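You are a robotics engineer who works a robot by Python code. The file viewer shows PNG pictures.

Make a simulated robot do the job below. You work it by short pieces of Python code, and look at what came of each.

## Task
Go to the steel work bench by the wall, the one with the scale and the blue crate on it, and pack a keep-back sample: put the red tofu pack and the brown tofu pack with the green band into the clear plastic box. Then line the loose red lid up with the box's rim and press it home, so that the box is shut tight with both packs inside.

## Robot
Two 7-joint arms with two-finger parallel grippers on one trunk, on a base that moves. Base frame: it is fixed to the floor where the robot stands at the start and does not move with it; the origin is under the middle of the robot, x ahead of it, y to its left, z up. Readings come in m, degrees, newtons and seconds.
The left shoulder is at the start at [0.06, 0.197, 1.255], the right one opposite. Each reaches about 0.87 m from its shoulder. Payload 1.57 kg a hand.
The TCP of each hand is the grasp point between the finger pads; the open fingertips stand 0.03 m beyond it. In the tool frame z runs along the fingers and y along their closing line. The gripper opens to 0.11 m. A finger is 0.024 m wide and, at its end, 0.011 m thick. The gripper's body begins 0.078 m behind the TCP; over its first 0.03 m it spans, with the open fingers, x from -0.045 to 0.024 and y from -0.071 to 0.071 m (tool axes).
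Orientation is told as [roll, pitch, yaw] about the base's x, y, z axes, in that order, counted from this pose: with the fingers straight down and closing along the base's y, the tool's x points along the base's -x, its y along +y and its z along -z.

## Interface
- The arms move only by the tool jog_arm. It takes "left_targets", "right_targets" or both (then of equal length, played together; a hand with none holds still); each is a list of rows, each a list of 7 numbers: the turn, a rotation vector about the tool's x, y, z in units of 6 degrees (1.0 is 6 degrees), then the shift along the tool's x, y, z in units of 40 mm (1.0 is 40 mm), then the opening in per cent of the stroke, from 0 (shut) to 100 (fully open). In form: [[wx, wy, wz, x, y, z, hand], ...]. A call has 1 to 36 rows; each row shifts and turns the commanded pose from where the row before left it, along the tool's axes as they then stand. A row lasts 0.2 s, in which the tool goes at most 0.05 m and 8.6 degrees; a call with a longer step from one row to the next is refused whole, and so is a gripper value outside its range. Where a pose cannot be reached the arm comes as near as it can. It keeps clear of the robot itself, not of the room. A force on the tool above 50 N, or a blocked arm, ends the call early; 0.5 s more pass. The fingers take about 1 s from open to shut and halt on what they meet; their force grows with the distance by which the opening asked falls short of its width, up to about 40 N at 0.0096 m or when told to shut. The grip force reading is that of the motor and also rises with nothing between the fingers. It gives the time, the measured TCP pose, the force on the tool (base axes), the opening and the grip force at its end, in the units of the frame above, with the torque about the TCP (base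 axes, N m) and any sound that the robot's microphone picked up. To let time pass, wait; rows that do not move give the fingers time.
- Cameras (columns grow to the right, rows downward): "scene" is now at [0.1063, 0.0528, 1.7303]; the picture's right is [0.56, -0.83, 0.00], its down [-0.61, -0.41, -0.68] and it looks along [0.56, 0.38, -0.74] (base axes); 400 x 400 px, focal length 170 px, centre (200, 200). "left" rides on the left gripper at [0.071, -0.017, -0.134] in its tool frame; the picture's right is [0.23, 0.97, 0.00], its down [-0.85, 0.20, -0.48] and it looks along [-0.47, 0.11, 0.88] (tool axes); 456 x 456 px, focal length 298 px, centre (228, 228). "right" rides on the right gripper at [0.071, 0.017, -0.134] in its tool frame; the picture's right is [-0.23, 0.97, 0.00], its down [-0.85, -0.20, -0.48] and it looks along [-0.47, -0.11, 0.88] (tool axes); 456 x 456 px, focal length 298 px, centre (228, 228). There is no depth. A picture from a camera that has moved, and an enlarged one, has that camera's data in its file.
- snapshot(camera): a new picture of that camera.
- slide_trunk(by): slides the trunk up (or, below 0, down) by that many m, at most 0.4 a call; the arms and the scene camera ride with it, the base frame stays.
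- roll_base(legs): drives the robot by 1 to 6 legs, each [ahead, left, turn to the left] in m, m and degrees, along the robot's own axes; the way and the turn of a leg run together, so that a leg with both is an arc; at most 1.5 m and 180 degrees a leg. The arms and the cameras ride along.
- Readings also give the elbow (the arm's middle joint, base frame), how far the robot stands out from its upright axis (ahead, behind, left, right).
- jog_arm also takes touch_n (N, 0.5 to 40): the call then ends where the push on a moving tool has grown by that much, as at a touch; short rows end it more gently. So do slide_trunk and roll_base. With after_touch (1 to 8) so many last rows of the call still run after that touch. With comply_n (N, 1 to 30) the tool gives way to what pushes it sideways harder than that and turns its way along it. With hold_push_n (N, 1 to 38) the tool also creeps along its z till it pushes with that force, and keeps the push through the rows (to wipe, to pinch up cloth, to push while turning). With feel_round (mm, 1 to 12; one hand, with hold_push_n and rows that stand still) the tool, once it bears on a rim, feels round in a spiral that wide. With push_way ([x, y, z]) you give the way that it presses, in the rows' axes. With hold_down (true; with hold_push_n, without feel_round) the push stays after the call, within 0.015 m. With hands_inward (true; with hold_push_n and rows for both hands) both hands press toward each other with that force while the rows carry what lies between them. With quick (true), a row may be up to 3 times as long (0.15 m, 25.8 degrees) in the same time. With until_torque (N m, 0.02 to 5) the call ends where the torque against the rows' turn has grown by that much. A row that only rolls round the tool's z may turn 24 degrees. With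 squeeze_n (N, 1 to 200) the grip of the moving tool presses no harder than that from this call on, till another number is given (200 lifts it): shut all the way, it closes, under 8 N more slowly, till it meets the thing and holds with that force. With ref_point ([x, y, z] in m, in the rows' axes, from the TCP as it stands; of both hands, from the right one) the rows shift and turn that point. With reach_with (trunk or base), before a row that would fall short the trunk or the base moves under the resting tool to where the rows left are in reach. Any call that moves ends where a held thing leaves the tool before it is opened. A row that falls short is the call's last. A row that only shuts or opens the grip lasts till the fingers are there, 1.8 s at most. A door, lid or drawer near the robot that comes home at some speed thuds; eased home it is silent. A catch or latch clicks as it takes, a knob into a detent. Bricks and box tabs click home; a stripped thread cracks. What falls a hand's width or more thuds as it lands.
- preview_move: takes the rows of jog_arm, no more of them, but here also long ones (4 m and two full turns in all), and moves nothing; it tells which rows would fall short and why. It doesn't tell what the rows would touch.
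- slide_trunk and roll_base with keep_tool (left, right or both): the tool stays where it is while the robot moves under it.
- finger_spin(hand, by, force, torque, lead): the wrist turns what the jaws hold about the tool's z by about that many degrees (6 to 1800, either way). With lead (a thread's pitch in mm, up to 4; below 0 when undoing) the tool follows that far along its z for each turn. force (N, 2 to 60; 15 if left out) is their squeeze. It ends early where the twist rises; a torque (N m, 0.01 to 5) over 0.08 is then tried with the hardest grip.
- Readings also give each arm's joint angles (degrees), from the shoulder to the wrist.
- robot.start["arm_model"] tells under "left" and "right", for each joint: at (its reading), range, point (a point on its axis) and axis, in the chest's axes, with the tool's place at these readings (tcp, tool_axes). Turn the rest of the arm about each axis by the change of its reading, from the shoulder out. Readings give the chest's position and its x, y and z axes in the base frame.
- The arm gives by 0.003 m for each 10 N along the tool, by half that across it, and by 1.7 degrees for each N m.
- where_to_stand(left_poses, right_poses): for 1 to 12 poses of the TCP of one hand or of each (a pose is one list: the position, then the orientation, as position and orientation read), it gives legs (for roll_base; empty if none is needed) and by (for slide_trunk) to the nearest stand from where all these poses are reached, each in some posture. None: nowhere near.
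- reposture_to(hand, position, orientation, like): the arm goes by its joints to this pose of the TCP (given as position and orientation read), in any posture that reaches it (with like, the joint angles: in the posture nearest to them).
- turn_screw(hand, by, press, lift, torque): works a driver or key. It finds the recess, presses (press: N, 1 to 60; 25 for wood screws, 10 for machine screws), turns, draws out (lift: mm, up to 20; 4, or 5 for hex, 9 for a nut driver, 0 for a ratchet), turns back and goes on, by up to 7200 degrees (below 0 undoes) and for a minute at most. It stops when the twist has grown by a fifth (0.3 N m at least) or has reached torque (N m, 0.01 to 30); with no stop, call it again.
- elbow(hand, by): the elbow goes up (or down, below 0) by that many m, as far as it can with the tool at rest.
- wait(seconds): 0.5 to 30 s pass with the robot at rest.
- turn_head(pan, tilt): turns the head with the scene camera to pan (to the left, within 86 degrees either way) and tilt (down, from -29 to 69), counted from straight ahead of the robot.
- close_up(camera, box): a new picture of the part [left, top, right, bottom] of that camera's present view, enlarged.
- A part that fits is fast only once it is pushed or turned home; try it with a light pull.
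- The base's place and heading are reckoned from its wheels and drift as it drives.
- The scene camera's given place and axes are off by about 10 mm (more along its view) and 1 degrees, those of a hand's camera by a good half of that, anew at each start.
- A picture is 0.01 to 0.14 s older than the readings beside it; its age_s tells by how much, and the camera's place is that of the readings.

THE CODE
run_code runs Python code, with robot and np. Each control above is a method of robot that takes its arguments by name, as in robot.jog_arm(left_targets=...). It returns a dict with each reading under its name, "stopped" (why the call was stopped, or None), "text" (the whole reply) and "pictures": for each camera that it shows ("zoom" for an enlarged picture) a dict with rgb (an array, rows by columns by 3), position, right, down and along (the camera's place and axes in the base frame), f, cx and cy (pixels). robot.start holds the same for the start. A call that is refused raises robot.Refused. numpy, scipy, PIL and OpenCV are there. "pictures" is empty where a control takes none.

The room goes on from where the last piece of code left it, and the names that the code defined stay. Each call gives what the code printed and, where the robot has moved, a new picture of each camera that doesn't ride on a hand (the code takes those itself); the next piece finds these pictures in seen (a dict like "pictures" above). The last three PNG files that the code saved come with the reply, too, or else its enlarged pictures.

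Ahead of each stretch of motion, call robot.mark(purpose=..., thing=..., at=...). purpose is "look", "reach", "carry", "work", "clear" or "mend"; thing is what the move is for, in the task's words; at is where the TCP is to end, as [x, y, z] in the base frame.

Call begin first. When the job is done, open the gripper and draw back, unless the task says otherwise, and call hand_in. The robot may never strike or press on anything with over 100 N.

Request:
begin()

```text
The code runs in /workdir/runs/start0.
time_s: 0.0
left_position: [0.361, 0.4128, 1.2211]
left_orientation: [0.0, 0.1, -0.1]
left_ft_force: [-0.8, 0.7, 0.3]
left_ft_torque: [0.02, -0.01, -0.01]
left_grip_width: 0.1101
left_grasp_force: 0.0
left_joint angles: [31.5, 6.4, -4.5, 107.5, 0.5, 66.1, -36.1]
left_elbow: [0.1155, 0.2354, 1.5589]
right_position: [0.3075, 0.0514, 1.1961]
right_orientation: [-0.1, 0.1, 0.0]
right_ft_force: [0.7, -0.2, -0.3]
right_ft_torque: [-0.02, 0.02, 0.01]
right_grip_width: 0.11
right_grasp_force: 0.1
right_joint angles: [-44.8, 4.8, 0.2, 114.6, 0.0, 60.6, 45.0]
right_elbow: [0.1035, -0.1533, 1.5635]
trunk travel left (down, up): [-0.75, 0.24]
robot x, y, heading: [0.001, 0.0012, -0.0]
stands out: [0.412, 0.29, 0.484, 0.29]
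chest position: [0.0011, 0.002, 1.2536]
chest axes: [[1.0, 0.0, -0.0013], [0.0, 1.0, -0.0014], [0.0013, 0.0014, 1.0]]
head pan, tilt: [34.2, 47.4]
at 0 s; pictures: scene
```

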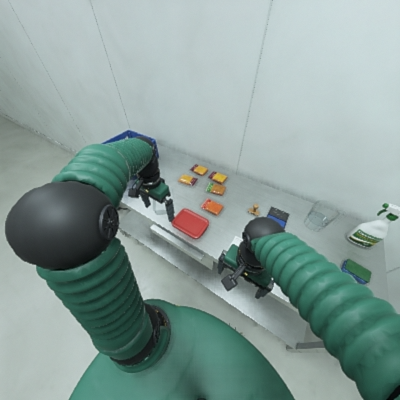

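```python
from PIL import Image
import json
print(robot.start.keys())
print({k:v for k,v in robot.start.items() if k not in('pictures','text')})
def save(p,name,scale=1):
    im=Image.fromarray(np.asarray(p['rgb']).astype('uint8'))
    if scale!=1: im=im.resize((int(im.width*scale),int(im.height*scale)),Image.LANCZOS)
    im.save(name)
def info(p): return {k:(np.round(v,4).tolist() if not isinstance(v,str) else v) for k,v in p.items() if k!='rgb'}
S0=robot.start['pictures']['scene']; print(info(S0))
r=robot.close_up(camera='scene',box=[130,130,290,290]); Z0=r['pictures']['zoom']; print(info(Z0), Z0['rgb'].shape); save(Z0,'z0.png')
r=robot.snapshot(camera='left'); L0=r['pictures']['left']; save(L0,'l0.png',2); print(info(L0))
r=robot.snapshot(camera='right'); R0=r['pictures']['right']; save(R0,'r0.png',2); print(info(R0))
```

```text
dict_keys(['stopped', 'text', 'time_s', 'left_position', 'left_orientation', 'left_ft_force', 'left_ft_torque', 'left_grip_width', 'left_grasp_force', 'left_joint angles', 'left_elbow', 'right_position', 'right_orientation', 'right_ft_force', 'right_ft_torque', 'right_grip_width', 'right_grasp_force', 'right_joint angles', 'right_elbow', 'trunk travel left (down, up)', 'robot x, y, heading', 'stands out', 'chest position', 'chest axes', 'head pan, tilt', 'pictures', 'arm_model'])
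{'stopped': None, 'time_s': 0.0, 'left_position': [0.361, 0.4128, 1.2211], 'left_orientation': [0.0, 0.1, -0.1], 'left_ft_force': [-0.8, 0.7, 0.3], 'left_ft_torque': [0.02, -0.01, -0.01], 'left_grip_width': 0.1101, 'left_grasp_force': 0.0, 'left_joint angles': [31.5, 6.4, -4.5, 107.5, 0.5, 66.1, -36.1], 'left_elbow': [0.1155, 0.2354, 1.5589], 'right_position': [0.3075, 0.0514, 1.1961], 'right_orientation': [-0.1, 0.1, 0.0], 'right_ft_force': [0.7, -0.2, -0.3], 'right_ft_torque': [-0.02, 0.02, 0.01], 'right_grip_width': 0.11, 'right_grasp_force': 0.1, 'right_joint angles': [-44.8, 4.8, 0.2, 114.6, 0.0, 60.6, 45.0], 'right_elbow': [0.1035, -0.1533, 1.5635], 'trunk travel left (down, up)': [-0.75, 0.24], 'robot x, y, heading': [0.001, 0.0012, -0.0], 'stands out': [0.412, 0.29, 0.484, 0.29], 'chest position': [0.0011, 0.002, 1.2536], 'chest axes': [[1.0, 0.0, -0.0013], [0.0, 1.0, -0.0014], [0.0013, 0.0014, 1.0]], 'head pan, tilt': [34.2, 47.4], 'arm_model': {'left': {'at': [31.46, 6.45, -4.47, 107.46, 0.54, 66.08, -36.12], 'range': [[-129.0, 129.0], [-18.0, 155.0], [-147.0, 147.0], [2.0, 147.0], [-164.0, 164.0], [-115.0, 115.0], [-172.0, 172.0]], 'point': [[0.0585, 0.1956, -0.0987], [0.0584, 0.1955, 0.0013], [0.0672, 0.2008, 0.0939], [0.1163, 0.234, 0.3061], [0.2012, 0.2955, 0.2987], [0.3567, 0.4091, 0.2138], [0.3568, 0.4092, 0.1438]], 'axis': [[-0.0013, -0.0014, 1.0], [-0.5219, 0.853, 0.0005], [-0.0945, -0.0572, -0.9939], [-0.5864, 0.8099, 0.0091], [-0.739, -0.5396, 0.4033], [-0.5895, 0.8077, 0.0005], [-0.0016, -0.0018, 1.0]], 'slides': [False, False, False, False, False, False, False], 'tcp': [0.3571, 0.4095, -0.0292], 'tool_axes': [[-1.0, 0.0, -0.0016], [0.0, 1.0, 0.0018], [0.0016, 0.0018, -1.0]]}, 'right': {'at': [-44.8, 4.82, 0.2, 114.57, -0.02, 60.57, 45.02], 'range':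 [[-129.0, 129.0], [-18.0, 155.0], [-147.0, 147.0], [2.0, 147.0], [-164.0, 164.0], [-115.0, 115.0], [-172.0, 172.0]], 'point': [[0.0585, -0.1988, -0.0992], [0.0584, -0.1989, 0.0008], [0.0638, -0.1935, 0.0936], [0.1015, -0.1559, 0.3074], [0.1748, -0.0826, 0.2899], [0.3045, 0.0472, 0.187], [0.3047, 0.0473, 0.117]], 'axis': [[0.0013, 0.0014, -1.0], [-0.7047, 0.7095, 0.0001], [0.0584, 0.0579, 0.9966], [-0.7071, 0.7071, 0.0004], [0.6165, 0.6169, -0.4892], [-0.7073, 0.7069, 0.0], [0.0017, 0.0017, -1.0]], 'slides': [False, False, False, False, False, False, False], 'tcp': [0.3049, 0.0476, -0.056], 'tool_axes': [[-1.0, 0.0001, -0.0017], [0.0001, 1.0, 0.0017], [0.0017, 0.0017, -1.0]]}}}
{'position': [0.1063, 0.0528, 1.7303], 'right': [0.5622, -0.827, 0.0004], 'down': [-0.6093, -0.4145, -0.676], 'along': [0.5592, 0.3798, -0.7369], 'f': 170.0, 'cx': 200.0, 'cy': 200.0, 'age_s': 0.048}
{'position': [0.1063, 0.0528, 1.7303], 'right': [0.5622, -0.827, 0.0004], 'down': [-0.6093, -0.4145, -0.676], 'along': [0.5592, 0.3798, -0.7369], 'f': 424.9, 'cx': 175.0, 'cy': 175.0, 'age_s': 0.048} (400, 400, 3)
{'position': [0.2896, 0.3966, 1.3553], 'right': [-0.226, 0.9741, 0.0003], 'down': [0.8558, 0.1985, 0.4777], 'along': [0.4652, 0.1082, -0.8786], 'f': 298.0, 'cx': 228.0, 'cy': 228.0, 'age_s': 0.027}
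{'position': [0.2378, 0.0684, 1.3304], 'right': [0.2277, 0.9737, -0.0009], 'down': [0.8552, -0.1995, 0.4783], 'along': [0.4657, -0.1096, -0.8782], 'f': 298.0, 'cx': 228.0, 'cy': 228.0, 'age_s': 0.023}
at 0 s; pictures: z0.png, l0.png, r0.png
```

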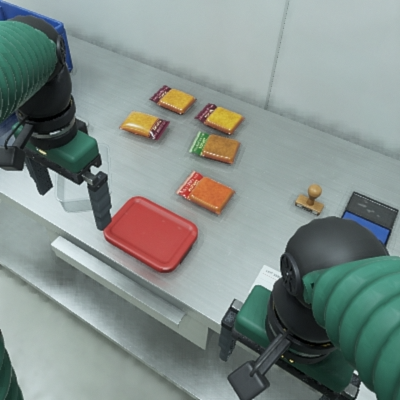

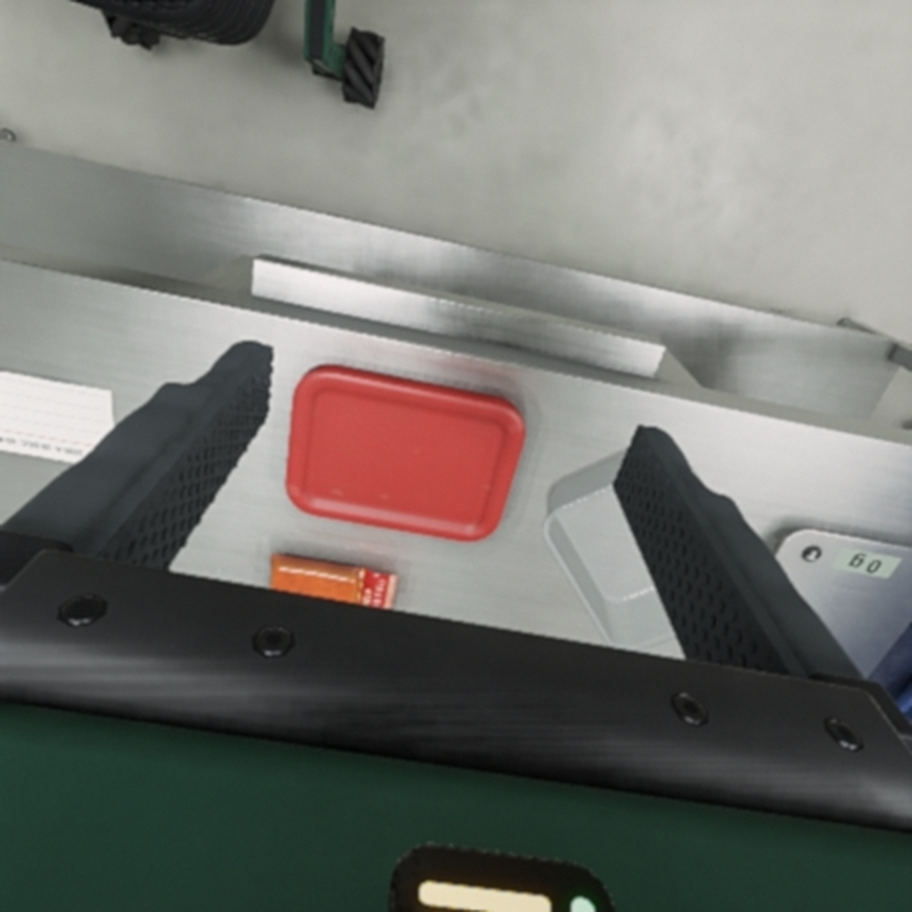

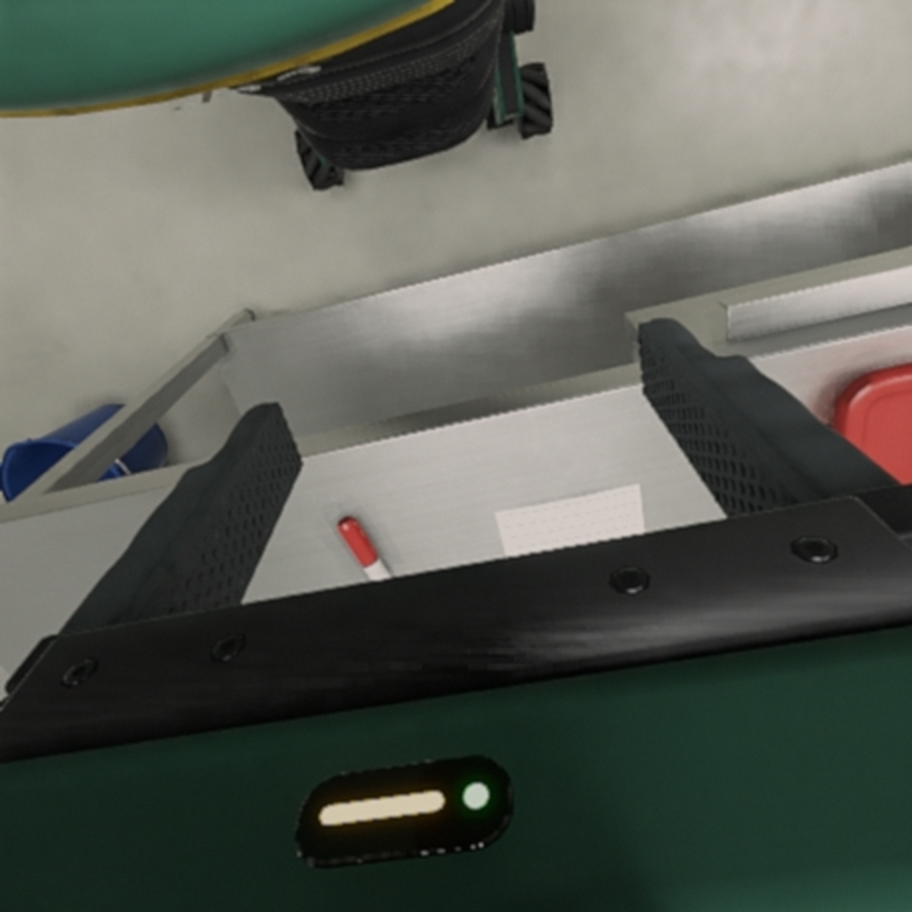

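```python
def zoom(cam,box,name,scale=2):
    r=robot.close_up(camera=cam,box=box); Z=r['pictures']['zoom']; save(Z,name,scale); return Z
Za=zoom('scene',[170,155,240,225],'za.png')
Zb=zoom('scene',[140,180,215,255],'zb.png')
Zc=zoom('left',[130,160,360,390],'zc.png')
for z in (Za,Zb,Zc): print(info(z),z['rgb'].shape)
```

```text
{'position': [0.1063, 0.0528, 1.7303], 'right': [0.5622, -0.827, 0.0004], 'down': [-0.6093, -0.4145, -0.676], 'along': [0.5592, 0.3798, -0.7369], 'f': 971.2, 'cx': 171.4, 'cy': 257.1, 'age_s': 0.048} (400, 400, 3)
{'position': [0.1063, 0.0528, 1.7303], 'right': [0.5622, -0.827, 0.0004], 'down': [-0.6093, -0.4145, -0.676], 'along': [0.5592, 0.3798, -0.7369], 'f': 906.4, 'cx': 320.0, 'cy': 106.7, 'age_s': 0.048} (400, 400, 3)
{'position': [0.2896, 0.3966, 1.3553], 'right': [-0.226, 0.9741, 0.0003], 'down': [0.8558, 0.1985, 0.4777], 'along': [0.4652, 0.1082, -0.8786], 'f': 590.8, 'cx': 194.3, 'cy': 134.8, 'age_s': 0.027} (456, 456, 3)
at 0 s; pictures: za.png, zb.png, zc.png
```

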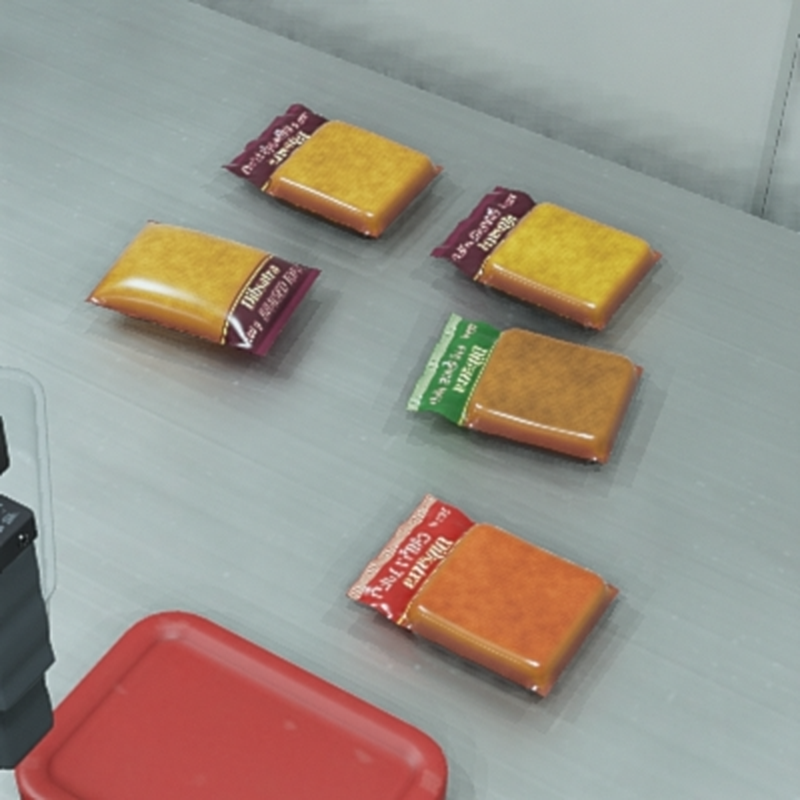

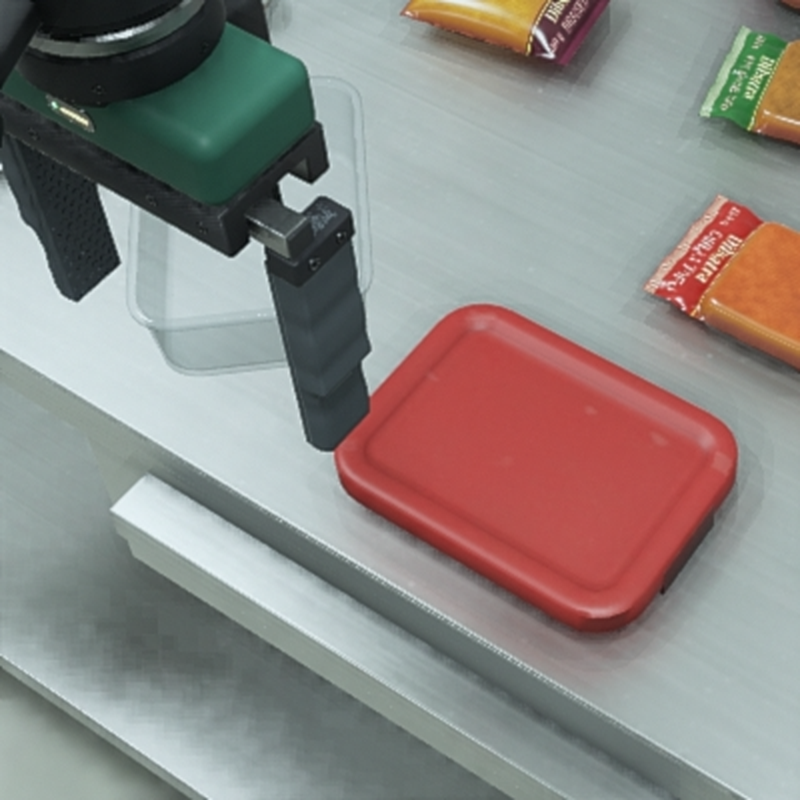

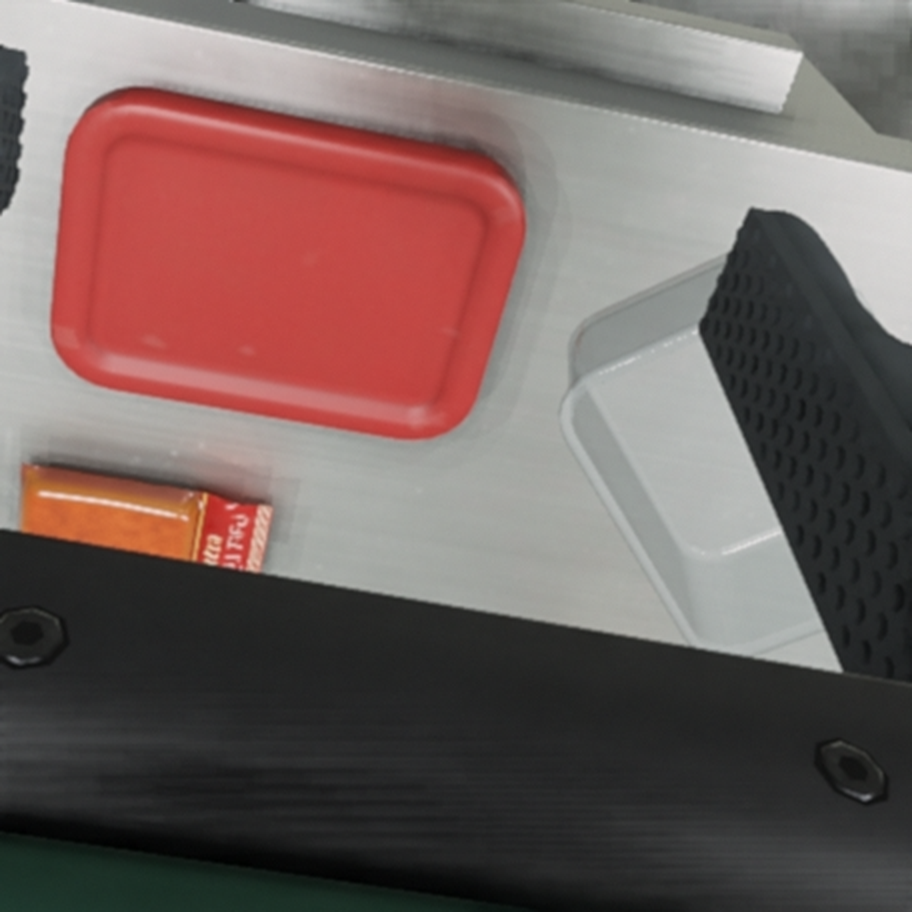

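```python
def ray(p,u,v,s=1):
    u=u/s; v=v/s
    d=np.array(p['along'])+np.array(p['right'])*(u-p['cx'])/p['f']+np.array(p['down'])*(v-p['cy'])/p['f']
    return np.array(p['position'],float),d/np.linalg.norm(d)
def onz(p,u,v,z,s=1):
    o,d=ray(p,u,v,s); return o+d*(z-o[2])/d[2]
def tri(rs):
    A=np.zeros((3,3));b=np.zeros(3)
    for o,d in rs:
        M=np.eye(3)-np.outer(d,d);A+=M;b+=M@o
    x=np.linalg.solve(A,b)
    return x,[float(np.linalg.norm(np.cross(x-o,d))) for o,d in rs]
def proj(p,X,s=1):
    d=np.array(X)-np.array(p['position']); z=d@np.array(p['along'])
    return np.array([p['cx']+p['f']*(d@np.array(p['right']))/z,p['cy']+p['f']*(d@np.array(p['down']))/z])*s
np.set_printoptions(precision=4,suppress=True)
print('red pack corner near -y',tri([ray(Za,545,695,2),ray(Zc,22,465,2)]))
print('red pack corner near +y',tri([ray(Za,348,594,2),ray(Zc,272,506,2)]))
print('lid mark1',tri([ray(Zb,591,410,2),ray(Zc,247,350,2)]))
print('lid mark2',tri([ray(Zb,659,439,2),ray(Zc,153,342,2)]))
print('lid mark3',tri([ray(Zb,433,377,2),ray(Zc,450,331,2)]))
print('handle',tri([ray(Zb,148,474,2),ray(Zc,782,111,2)]),tri([ray(Zb,111,511,2),ray(Zc,802,52,2)]))
Zd=zoom('scene',[185,210,215,240],'zd.png')
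Ze=zoom('right',[400,165,456,255],'ze.png')
Zf=zoom('scene',[90,110,200,220],'zf.png')
```

```text
red pack corner near -y (array([0.668 , 0.3091, 0.9183]), [0.006645134964528903, 0.006645134964528787])
red pack corner near +y (array([0.6598, 0.4272, 0.927 ]), [0.007847691546316864, 0.007847691546316838])
lid mark1 (array([0.5668, 0.3997, 0.9391]), [0.005397477055538786, 0.00539747705553865])
lid mark2 (array([0.5739, 0.3605, 0.9355]), [0.005211593165203799, 0.005211593165203747])
lid mark3 (array([0.5304, 0.4774, 0.9516]), [0.004649825952838784, 0.004649825952838688])
handle (array([0.4195, 0.5879, 0.9108]), [0.0002019175516736919, 0.00020191755167371184]) (array([0.3937, 0.5878, 0.9089]), [0.001659076161854986, 0.00165907616185495])
at 0 s; pictures: zd.png, ze.png, zf.png
```

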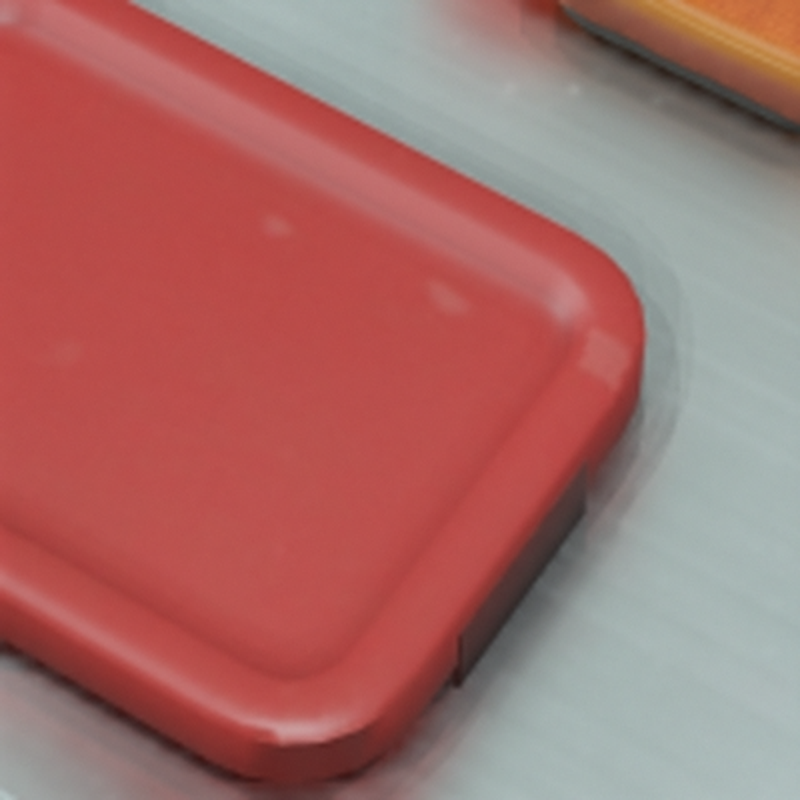

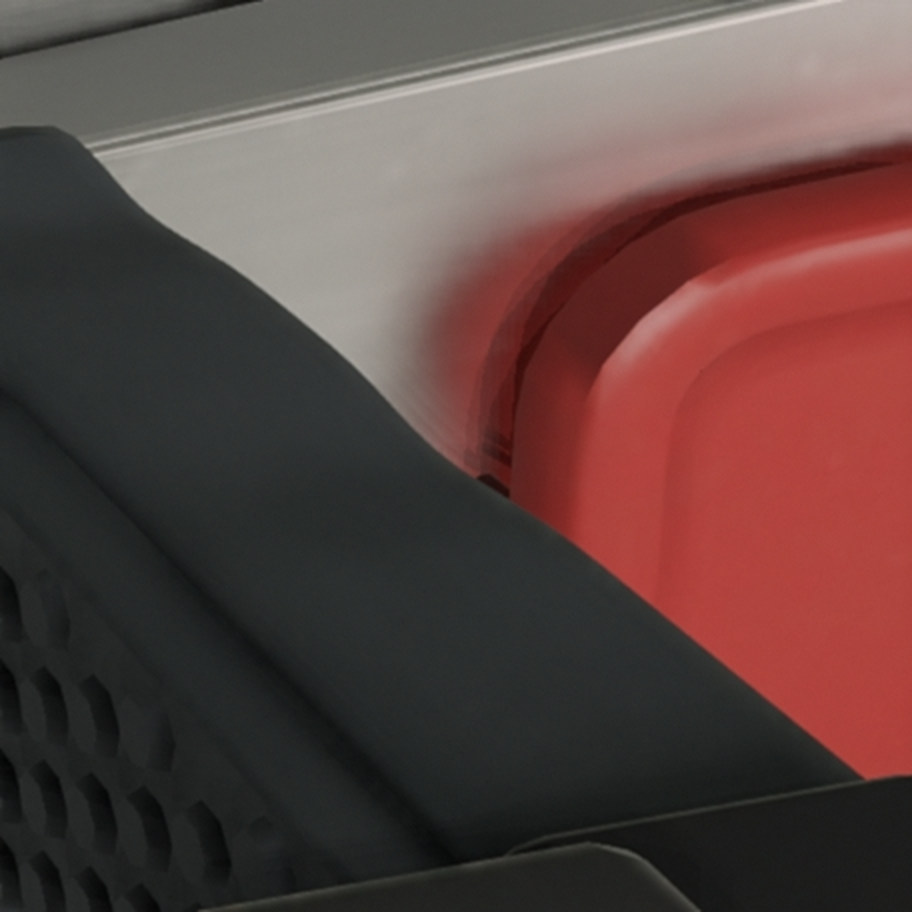

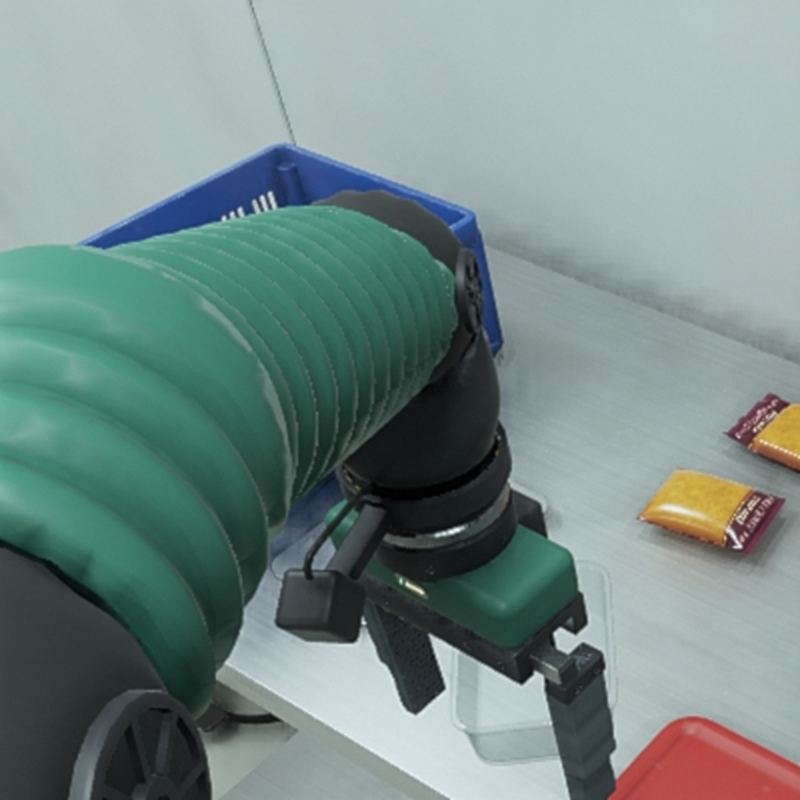

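```python
for z in (0.90,0.92,0.94):
    print('z',z)
    print(' lid scene',[onz(Zb,u,v,z,2)[:2] for u,v in [(335,460),(480,303),(738,450),(600,630)]])
    print(' lid left',[onz(Zc,u,v,z,2)[:2] for u,v in [(320,113),(260,418),(57,240),(503,320)]])
    print(' edge scene',[onz(Zb,u,v,z,2)[:2] for u,v in [(0,345),(760,790)]],' edge left',[onz(Zc,u,v,z,2)[:2] for u,v in [(80,0),(912,172)]],'edge right',[onz(R0,u,v,z,2)[:2] for u,v in [(300,458),(640,385),(900,331)]])
    print(' redpack',[onz(Za,u,v,z,2)[:2] for u,v in [(348,594),(430,495),(618,591),(545,695)]])
    print(' greenpack',[onz(Za,u,v,z,2)[:2] for u,v in [(407,408),(455,314),(643,369),(604,463)]])
    print(' box bottom',[onz(Zc,u,v,z,2)[:2] for u,v in [(575,335),(725,255),(700,555)]], [onz(Zb,u,v,z,2)[:2] for u,v in [(175,372),(285,365)]])
print(tri([ray(Zb,357,80,2),ray(Zc,722,665,2)]))
print(tri([ray(Zb,366,300,2),ray(Zc,565,405,2)]))
```

```text
z 0.9
 lid scene [array([0.4887, 0.5161]), array([0.6231, 0.5187]), array([0.6196, 0.3356]), array([0.4848, 0.3346])]
 lid left [array([0.466 , 0.4088]), array([0.6218, 0.4117]), array([0.5489, 0.3096]), array([0.5442, 0.5085])]
 edge scene [array([0.4406, 0.7305]), array([0.4575, 0.2213])]  edge left [array([0.4412, 0.3083]), array([0.4356, 0.6562])] edge right [array([ 0.4387, -0.1109]), array([0.4375, 0.1672]), array([0.4382, 0.3575])]
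 redpack [array([0.6879, 0.4443]), array([0.7777, 0.4471]), array([0.7748, 0.3206]), array([0.6887, 0.3177])]
 greenpack [array([0.8312, 0.4978]), array([0.9208, 0.5192]), array([0.943 , 0.3951]), array([0.8579, 0.3756])]
 box bottom [array([0.5444, 0.5424]), array([0.4905, 0.5938]), array([0.6549, 0.6429])] [array([0.4835, 0.6323]), array([0.5229, 0.5834])]
z 0.92
 lid scene [array([0.4794, 0.505 ]), array([0.6106, 0.5075]), array([0.6072, 0.3288]), array([0.4757, 0.3278])]
 lid left [array([0.4582, 0.4083]), array([0.6072, 0.411 ]), array([0.5375, 0.3134]), array([0.533 , 0.5036])]
 edge scene [array([0.4325, 0.7142]), array([0.449 , 0.2173])]  edge left [array([0.4346, 0.3122]), array([0.4292, 0.6448])] edge right [array([ 0.4293, -0.1026]), array([0.4283, 0.1626]), array([0.4289, 0.344 ])]
 redpack [array([0.6739, 0.4349]), array([0.7615, 0.4376]), array([0.7587, 0.3141]), array([0.6747, 0.3113])]
 greenpack [array([0.8138, 0.4871]), array([0.9011, 0.5079]), array([0.9229, 0.3869]), array([0.8398, 0.3678])]
 box bottom [array([0.5332, 0.536 ]), array([0.4817, 0.5851]), array([0.6389, 0.6321])] [array([0.4744, 0.6183]), array([0.5129, 0.5706])]
z 0.94
 lid scene [array([0.4702, 0.4938]), array([0.5982, 0.4963]), array([0.5949, 0.3219]), array([0.4666, 0.321 ])]
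 lid left [array([0.4505, 0.4078]), array([0.5926, 0.4104]), array([0.5261, 0.3173]), array([0.5218, 0.4987])]
 edge scene [array([0.4245, 0.6979]), array([0.4406, 0.2132])]  edge left [array([0.4279, 0.3161]), array([0.4228, 0.6334])] edge right [array([ 0.42  , -0.0943]), array([0.419, 0.158]), array([0.4196, 0.3306])]
 redpack [array([0.6599, 0.4254]), array([0.7454, 0.4281]), array([0.7426, 0.3077]), array([0.6607, 0.3049])]
 greenpack [array([0.7963, 0.4764]), array([0.8815, 0.4967]), array([0.9027, 0.3786]), array([0.8217, 0.36  ])]
 box bottom [array([0.522 , 0.5296]), array([0.4729, 0.5765]), array([0.6228, 0.6213])] [array([0.4653, 0.6044]), array([0.5028, 0.5578])]
(array([0.6855, 0.6572, 0.95  ]), [0.00719508542447403, 0.00719508542447406])
(array([0.5365, 0.5245, 0.9787]), [0.0041417192042974655, 0.004141719204297583])
at 0 s; pictures: none, as the robot has not moved
```

```python
print('wheels',[onz(R0,u,v,0.05,2) for u,v in [(535,100),(535,135),(320,165),(325,188)]], onz(L0,362,68,0.05,2), onz(L0,362,105,0.05,2))
for z in (0.15,0.25): print('shelf',z,[onz(R0,u,v,z,2) for u,v in [(255,320),(900,165)]],[onz(L0,u,v,z,2) for u,v in [(20,148),(860,330)]])
print('leg foot',onz(R0,248,314,0,2),onz(L0,845,322,0,2))
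for z in (0.93,0.96): print('scale',z,[onz(L0,u,v,z,2) for u,v in [(790,535),(905,545),(870,670)]], onz(Zf,545,495,z,2), onz(Zf,275,570,z,2))
for z in (0.96,1.1,1.15,1.2): print('crate',z,[onz(Zf,u,v,z,2) for u,v in [(283,146),(470,212),(500,350),(85,245)]])
for name,kw in dict(L=dict(left_poses=[[0.72,0.36,0.95,0,0,90],[0.87,0.42,0.95,0,0,-75],[0.58,0.62,0.96,0,0,-49]]),
                    R=dict(right_poses=[[0.72,0.36,0.95,0,0,90],[0.87,0.42,0.95,0,0,103],[0.58,0.62,0.96,0,0,41]]),
                    B=dict(left_poses=[[0.53,0.51,0.96,0,0,90],[0.65,0.68,1.0,0,0,41]],right_poses=[[0.53,0.32,0.96,0,0,90],[0.51,0.56,1.0,0,0,41]])).items():
    r=robot.where_to_stand(**kw); print(name,r['text'])
```

```text
wheels [array([0.2214, 0.2209, 0.05  ]), array([0.2776, 0.2115, 0.05  ]), array([ 0.2334, -0.2016,  0.05  ]), array([ 0.2742, -0.2056,  0.05  ])] [0.2278 0.205  0.05  ] [0.286  0.2139 0.05  ]
shelf 0.15 [array([ 0.4695, -0.4009,  0.15  ]), array([0.4689, 0.8252, 0.15  ])] [array([ 0.4912, -0.3604,  0.15  ]), array([0.4509, 1.2907, 0.15  ])]
shelf 0.25 [array([ 0.4499, -0.3612,  0.25  ]), array([0.4493, 0.7611, 0.25  ])] [array([ 0.4745, -0.2976,  0.25  ]), array([0.4375, 1.2165, 0.25  ])]
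leg foot [ 0.4826 -0.4707  0.    ] [0.4618 1.3581 0.    ]
scale 0.93 [array([0.5254, 0.7516, 0.93  ]), array([0.5124, 0.856 , 0.93  ]), array([0.6599, 0.9117, 0.93  ])] [0.7492 0.7967 0.93  ] [0.5258 0.9326 0.93  ]
scale 0.96 [array([0.5088, 0.7266, 0.96  ]), array([0.4967, 0.8236, 0.96  ]), array([0.6338, 0.8754, 0.96  ])] [0.7251 0.7689 0.96  ] [0.5101 0.8996 0.96  ]
crate 0.96 [array([1.0711, 1.5573, 0.96  ]), array([1.0826, 1.2186, 0.96  ]), array([0.88  , 0.9747, 0.96  ]), array([0.7607, 1.5474, 0.96  ])]
crate 1.1 [array([0.8957, 1.2838, 1.1   ]), array([0.9051, 1.0067, 1.1   ]), array([0.7394, 0.8072, 1.1   ]), array([0.6418, 1.2757, 1.1   ])]
crate 1.15 [array([0.8331, 1.1862, 1.15  ]), array([0.8418, 0.931 , 1.15  ]), array([0.6891, 0.7473, 1.15  ]), array([0.5993, 1.1787, 1.15  ])]
crate 1.2 [array([0.7705, 1.0885, 1.2   ]), array([0.7784, 0.8553, 1.2   ]), array([0.6389, 0.6875, 1.2   ]), array([0.5568, 1.0817, 1.2   ])]
L legs: [[0.15, 0.375, 0.0], [0.0, 0.0, -90.0]]
by: 0.0
R legs: [[0.15, 0.3, 0.0], [0.0, 0.0, 90.0]]
by: 0.0
B legs: [[0.15, 0.375, 0.0]]
by: 0.1
at 0 s; pictures: scene
```

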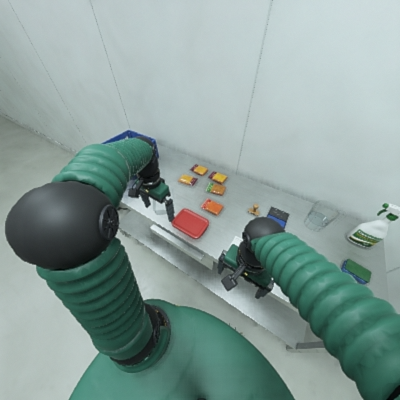

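```python
Zg=zoom('right',[130,0,290,160],'zg.png')
Zh=zoom('right',[70,130,170,230],'zh.png')
Zi=zoom('scene',[240,270,340,370],'zi.png')
```

```text
at 0 s; pictures: zg.png, zh.png, zi.png
```

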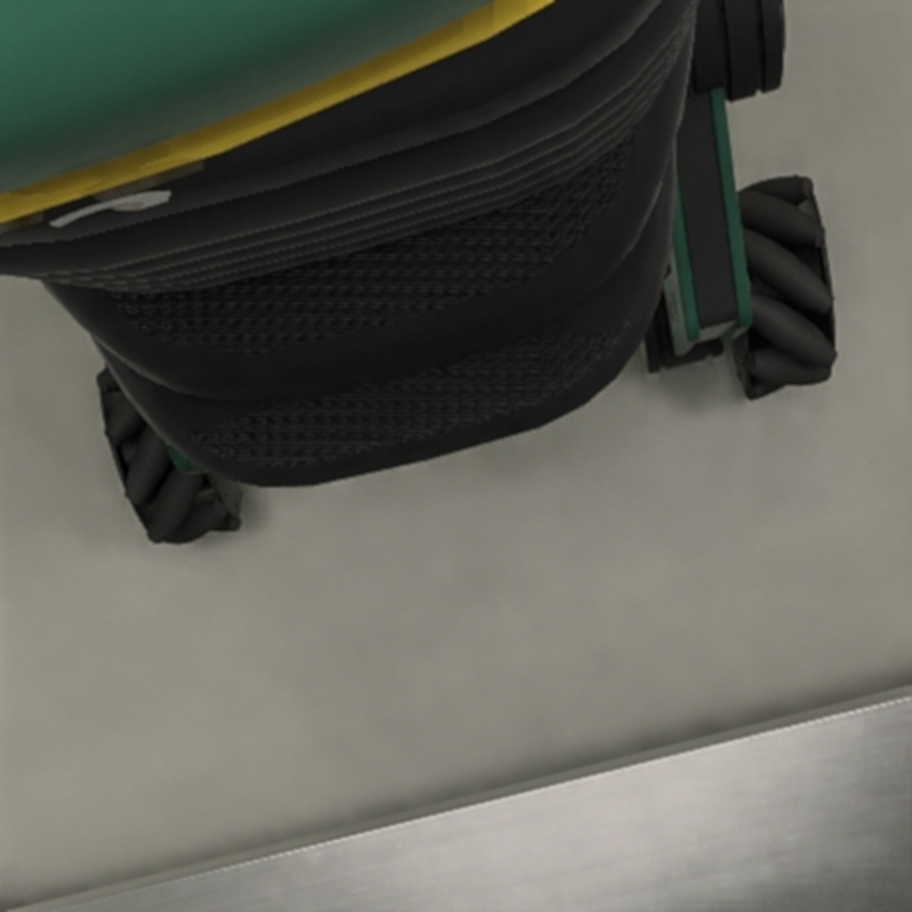

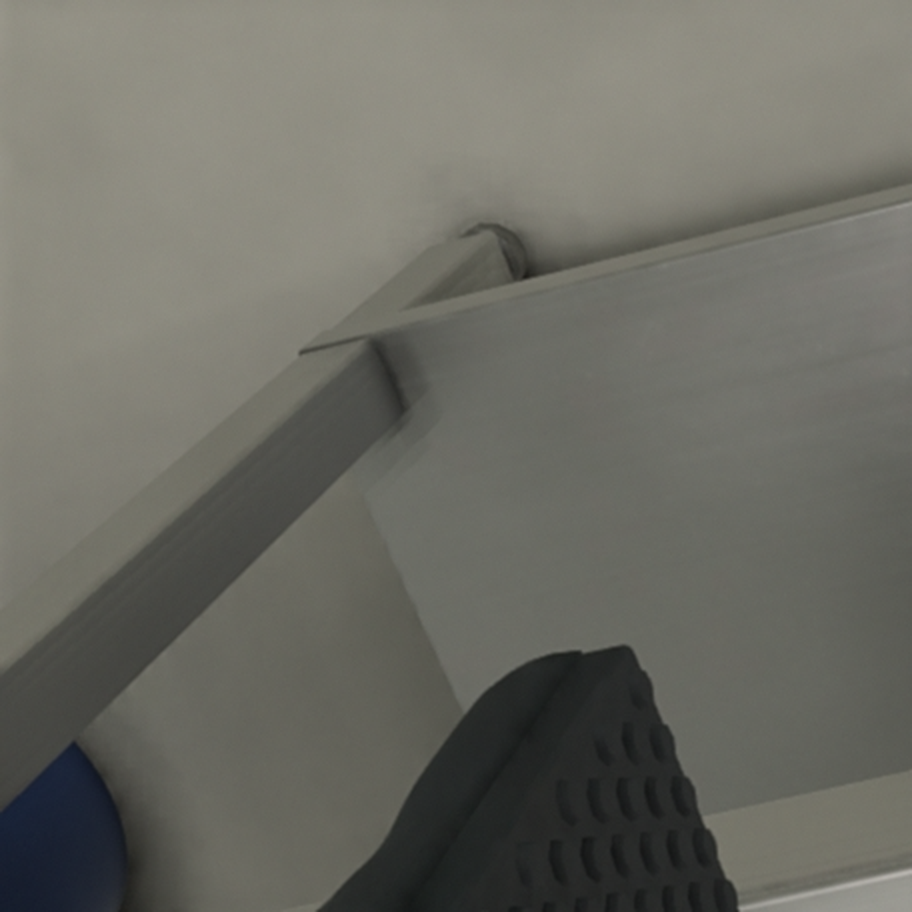

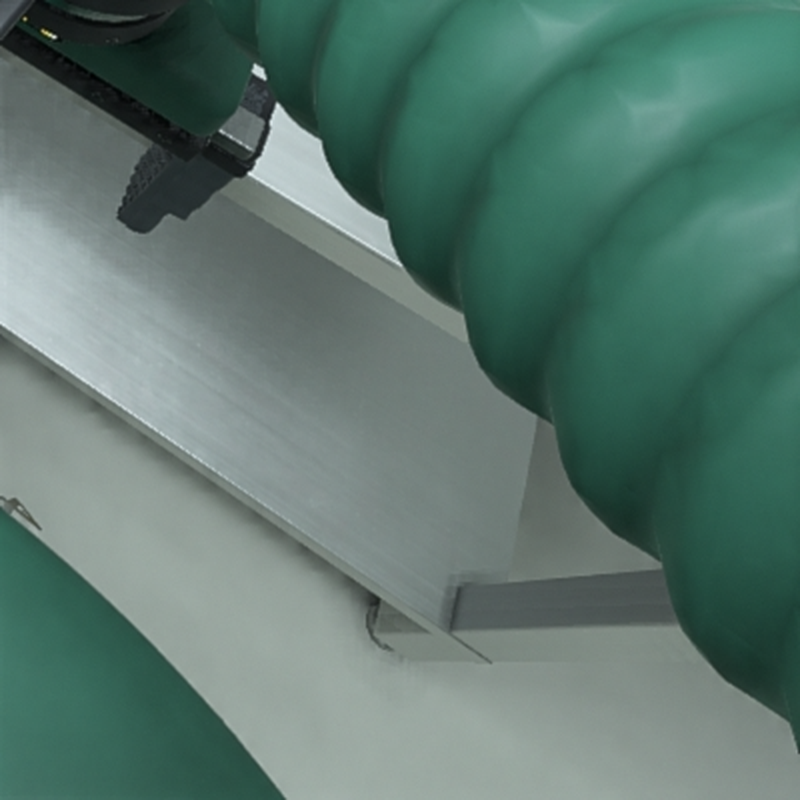

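```python
f0=onz(Zh,492,232,0.025,2); print('foot',f0)
for z in (0.15,0.2,0.22,0.25): print(z,onz(Zh,370,337,z,2),onz(Zh,900,205,z,2),'scene',onz(Zi,452,630,z,2))
print('scene foot',onz(Zi,377,628,0.025,2))
print('tri shelf corner',tri([ray(Zh,299,353,2),ray(Zi,491,662,2)]))
from scipy.spatial.transform import Rotation as Rot
from scipy.optimize import least_squares
AM=robot.start['arm_model']
def fk(side,q,full=False):
    m=AM[side]; R=np.eye(3); t=np.zeros(3); pts=[]
    for i in range(7):
        p=np.array(m['point'][i]); a=np.array(m['axis'][i]); a=a/np.linalg.norm(a)
        pts.append(R@p+t)
        Ri=Rot.from_rotvec(a*np.radians(q[i]-m['at'][i])).as_matrix()
        t=R@(p-Ri@p)+t; R=R@Ri
    P=R@np.array(m['tcp'])+t; A=R@np.array(m['tool_axes']).T
    return (P,A,pts) if full else (P,A)
Rdown=np.diag([-1.,1,-1])
def ori2R(o): return Rot.from_euler('xyz',o,degrees=True).as_matrix()@Rdown
def R2ori(R): return Rot.from_matrix(R@Rdown.T).as_euler('xyz',degrees=True)
def ik(side,P,R,base,zc,q0=None):
    Rb=Rot.from_euler('z',base[2],degrees=True).as_matrix()
    Pc=Rb.T@(np.array(P)-np.array([base[0],base[1],zc])); Rc=Rb.T@R
    m=AM[side]; lo,hi=np.array(m['range']).T
    q0=np.clip(np.array(m['at'] if q0 is None else q0,float),lo+2.1,hi-2.1)
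    def res(q):
        p,A=fk(side,q); return np.r_[(p-Pc)*1000,Rot.from_matrix(A@Rc.T).as_rotvec()*300,(q-q0)*0.003]
    s=least_squares(res,q0,bounds=(lo+2,hi-2)); r=res(s.x)
    return s.x,np.linalg.norm(r[:3]),np.degrees(np.linalg.norm(r[3:6])/300)
for e in (2,10,20,30,40):
    q=list(AM['left']['at']); q[3]=e; P,A,pts=fk('left',q,True); print(e,np.linalg.norm(pts[5]-pts[1]))
```

```text
foot [ 0.4714 -0.4581  0.025 ]
0.15 [ 0.4807 -0.4789  0.15  ] [ 0.4784 -0.2303  0.15  ] scene [ 0.5169 -0.4856  0.15  ]
0.2 [ 0.4704 -0.4557  0.2   ] [ 0.4682 -0.2177  0.2   ] scene [ 0.5039 -0.4686  0.2   ]
0.22 [ 0.4662 -0.4464  0.22  ] [ 0.4641 -0.2126  0.22  ] scene [ 0.4987 -0.4618  0.22  ]
0.25 [ 0.4601 -0.4325  0.25  ] [ 0.458 -0.205  0.25 ] scene [ 0.4909 -0.4515  0.25  ]
scene foot [ 0.511  -0.4692  0.025 ]
tri shelf corner (array([ 0.4795, -0.4838,  0.2256]), [0.015740850183474243, 0.01574085018347416])
2 0.6211295149094695
10 0.6238105353274739
20 0.6228879126289275
30 0.6172247553306851
40 0.6068641639966074
at 0 s; pictures: none, as the robot has not moved
```

```python
def Rt(yaw,tilt=0):  # tilt>0: wrist leans to the camera (+x tool) side
    return ori2R([0,0,yaw])@Rot.from_euler('y',-tilt,degrees=True).as_matrix()
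print(Rt(-90,20)[:,2])
for base in [(0.08,0.50,-45),(0.08,0.46,-45),(0.08,0.48,-50)]:
    print(base)
    for nm,side,P,R in [('red','left',(0.72,0.36,0.945),Rt(-90)),('green0','left',(0.872,0.42,0.945),Rt(-77)),('green10','left',(0.872,0.42,0.945),Rt(-77,10)),('green20','left',(0.872,0.42,0.945),Rt(-77,20)),('green20hi','left',(0.872,0.42,1.03),Rt(-77,20)),
        ('box','left',(0.58,0.62,0.95),Rt(-139)),('box20','left',(0.58,0.62,0.97),Rt(-139,20)),('lidL','left',(0.535,0.515,0.95),Rt(-90)),('putL','left',(0.657,0.687,1.0),Rt(-139)),
        ('lidR','right',(0.535,0.31,0.95),Rt(90)),('putR','right',(0.50,0.55,1.0),Rt(41))]:
        q,e,a=ik(side,P,R,base,1.2536); print('  ',nm,np.round(q),round(e,1),round(a,1))
Zj=zoom('left',[255,205,375,335],'zj.png')
Zk=zoom('left',[130,170,270,310],'zk.png')
Zl=zoom('scene',[135,165,202,232],'zl.png')
```

```text
[ 0.     -0.342  -0.9397]
(0.08, 0.5, -45)
   red [ 22.  58.   7.  79.  -8.  43. -58.] 0.0 0.0
   green0 [ 30.  90.  10.  13. -10.  76. -60.] 10.3 1.6
   green10 [ 33.  86.   5.  22.   5.  68. -67.] 0.0 0.0
   green20 [ 40.  78.  12.  40.   9.  55. -75.] 0.0 0.0
   green20hi [ 40.  68.  11.  44.   9.  61. -72.] 0.0 0.0
   box [  66.   38.   18.  130.  -39.   18. -108.] 0.0 0.0
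   box20 [  80.   45.   28.  114.  -14.   43. -138.] 0.0 0.0
   lidL [ 33.  34.   5. 137. -18.  10. -57.] 0.0 0.0
   putL [  75.   38.   21.  111.  -23.   35. -133.] 0.0 0.0
   lidR [-32.  66.  23.  66. -26.  53. -77.] 0.0 0.0
   putR [-62.  61.  15.  62. -15.  59.  -9.] 0.0 0.0
(0.08, 0.46, -45)
   red [ 27.  56.   7.  85.  -9.  40. -61.] 0.0 0.0
   green0 [ 33.  90.   8.  13.  -8.  77. -63.] 4.3 0.7
   green10 [ 38.  80.   6.  33.   4.  63. -70.] 0.0 0.0
   green20 [ 44.  77.  13.  44.   8.  55. -78.] 0.0 0.0
   green20hi [ 44.  67.  12.  47.   9.  61. -76.] 0.0 0.0
   box [  73.   38.   19.  129.  -39.   18. -115.] 0.0 0.0
   box20 [  83.   46.   26.  112.  -14.   45. -144.] 0.0 0.0
   lidL [ 42.  34.   5. 139. -21.   8. -61.] 0.0 0.0
   putL [  80.   39.   20.  109.  -22.   36. -139.] 0.0 0.0
   lidR [-36.  66.  23.  66. -26.  53. -73.] 0.0 0.0
   putR [-67.  65.  13.  53. -14.  63.  -7.] 0.0 0.0
(0.08, 0.48, -50)
   red [ 30.  55.   6.  87.  -8.  39. -61.] 0.0 0.0
   green0 [ 37.  90.   0.  13.  -0.  77. -64.] 0.3 0.0
   green10 [ 43.  77.   6.  39.   4.  60. -70.] 0.0 0.0
   green20 [ 49.  74.  13.  48.   9.  52. -79.] 0.0 0.0
   green20hi [ 49.  64.  11.  52.  10.  58. -77.] 0.0 0.0
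   box [  77.   38.   18.  130.  -39.   17. -114.] 0.0 0.0
   box20 [  88.   45.   25.  114.  -13.   44. -144.] 0.0 0.0
   lidL [ 45.  33.   5. 140. -20.   7. -61.] 0.0 0.0
   putL [  84.   38.   20.  111.  -22.   35. -139.] 0.0 0.0
   lidR [-39.  68.  22.  60. -25.  56. -77.] 0.0 0.0
   putR [-68.  66.  14.  52. -14.  63. -10.] 0.0 0.0
at 0 s; pictures: zj.png, zk.png, zl.png
```

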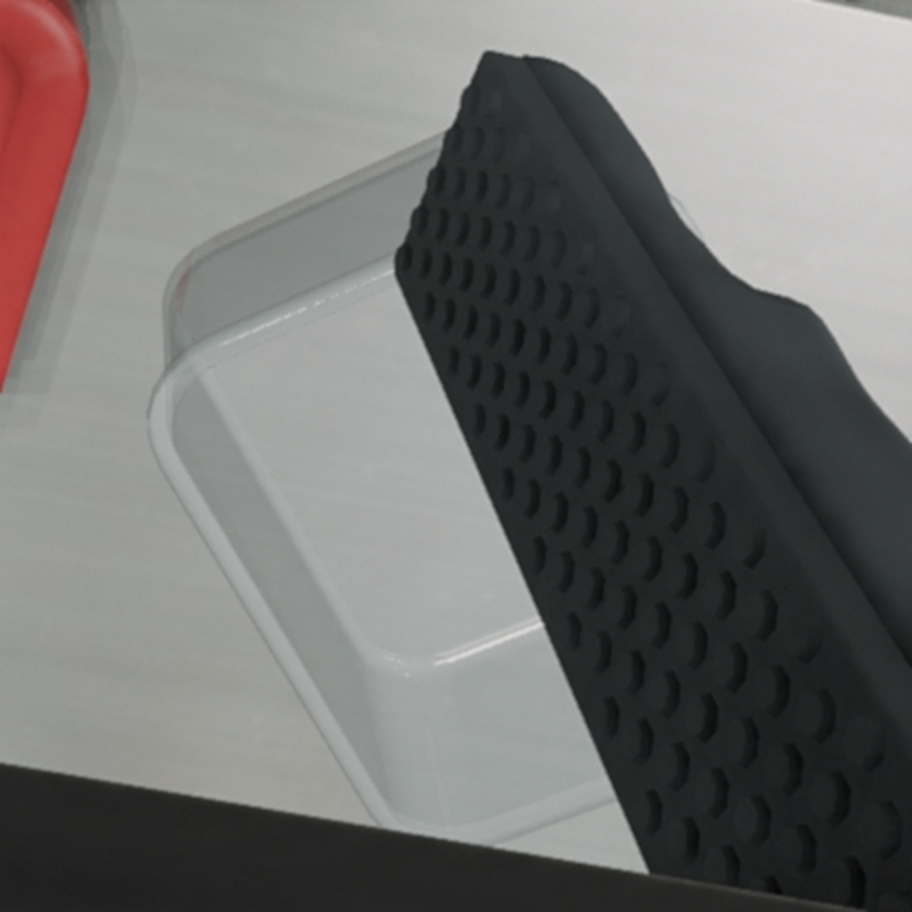

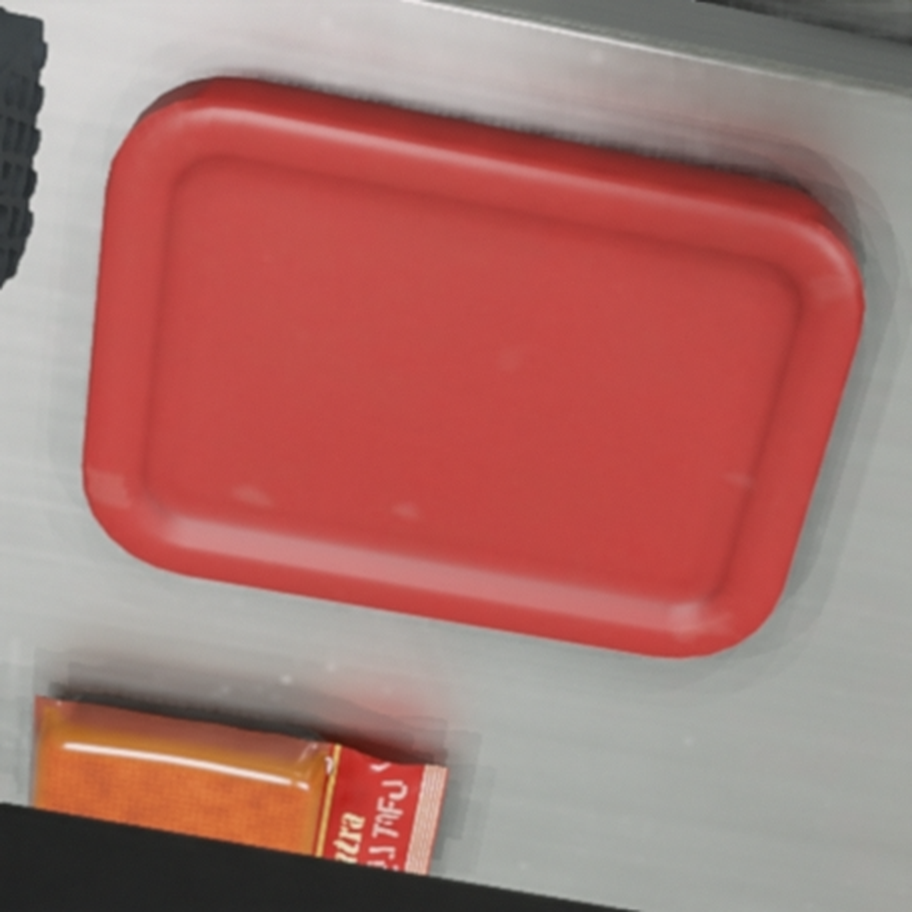

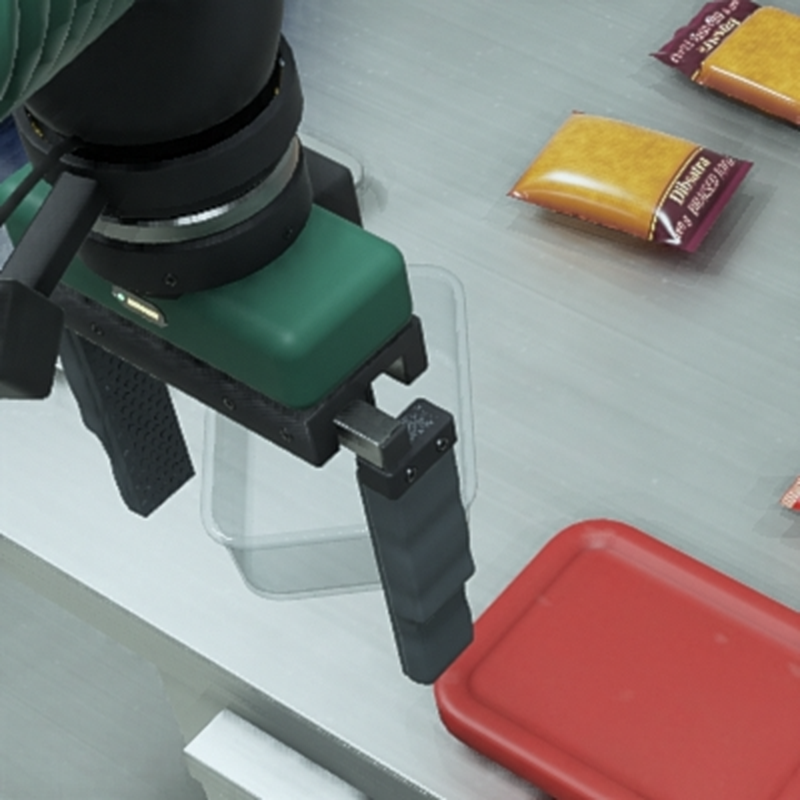

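```python
robot.mark(purpose='look',thing='floor beside the work bench',at=[0.361,0.413,1.221])
r=robot.turn_head(pan=58,tilt=55); print(r['text']); 
S1=robot.snapshot(camera='scene')['pictures']['scene']; save(S1,'s1.png',2); print(info(S1))
```

```text
time_s: 1.3
left_position: [0.3607, 0.4129, 1.2214]
left_orientation: [0.0, 0.1, -0.1]
left_ft_force: [0.1, 0.0, -0.4]
left_ft_torque: [0.03, 0.02, -0.01]
left_grip_width: 0.1101
left_grasp_force: 0.0
left_joint angles: [31.5, 6.4, -4.5, 107.4, 0.6, 66.2, -36.2]
left_elbow: [0.1155, 0.2354, 1.5589]
right_position: [0.3071, 0.0515, 1.1957]
right_orientation: [-0.1, 0.1, 0.0]
right_ft_force: [0.3, 0.3, -0.2]
right_ft_torque: [0.01, -0.01, 0.01]
right_grip_width: 0.11
right_grasp_force: 0.1
right_joint angles: [-44.8, 4.9, 0.2, 114.6, 0.0, 60.6, 45.1]
right_elbow: [0.103, -0.1534, 1.56]
trunk travel left (down, up): [-0.75, 0.24]
robot x, y, heading: [0.001, 0.0012, -0.0]
stands out: [0.412, 0.29, 0.484, 0.29]
chest position: [0.0011, 0.002, 1.2536]
chest axes: [[1.0, 0.0, -0.0013], [0.0, 1.0, -0.0014], [0.0013, 0.0014, 1.0]]
head pan, tilt: [58.0, 55.0]
{'position': [0.075, 0.071, 1.719], 'right': [0.8484, -0.5294, -0.0004], 'down': [-0.4342, -0.6954, -0.5725], 'along': [0.3028, 0.4859, -0.8199], 'f': 170.0, 'cx': 200.0, 'cy': 200.0, 'age_s': 0.024}
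at 1 s; pictures: scene, s1.png
```

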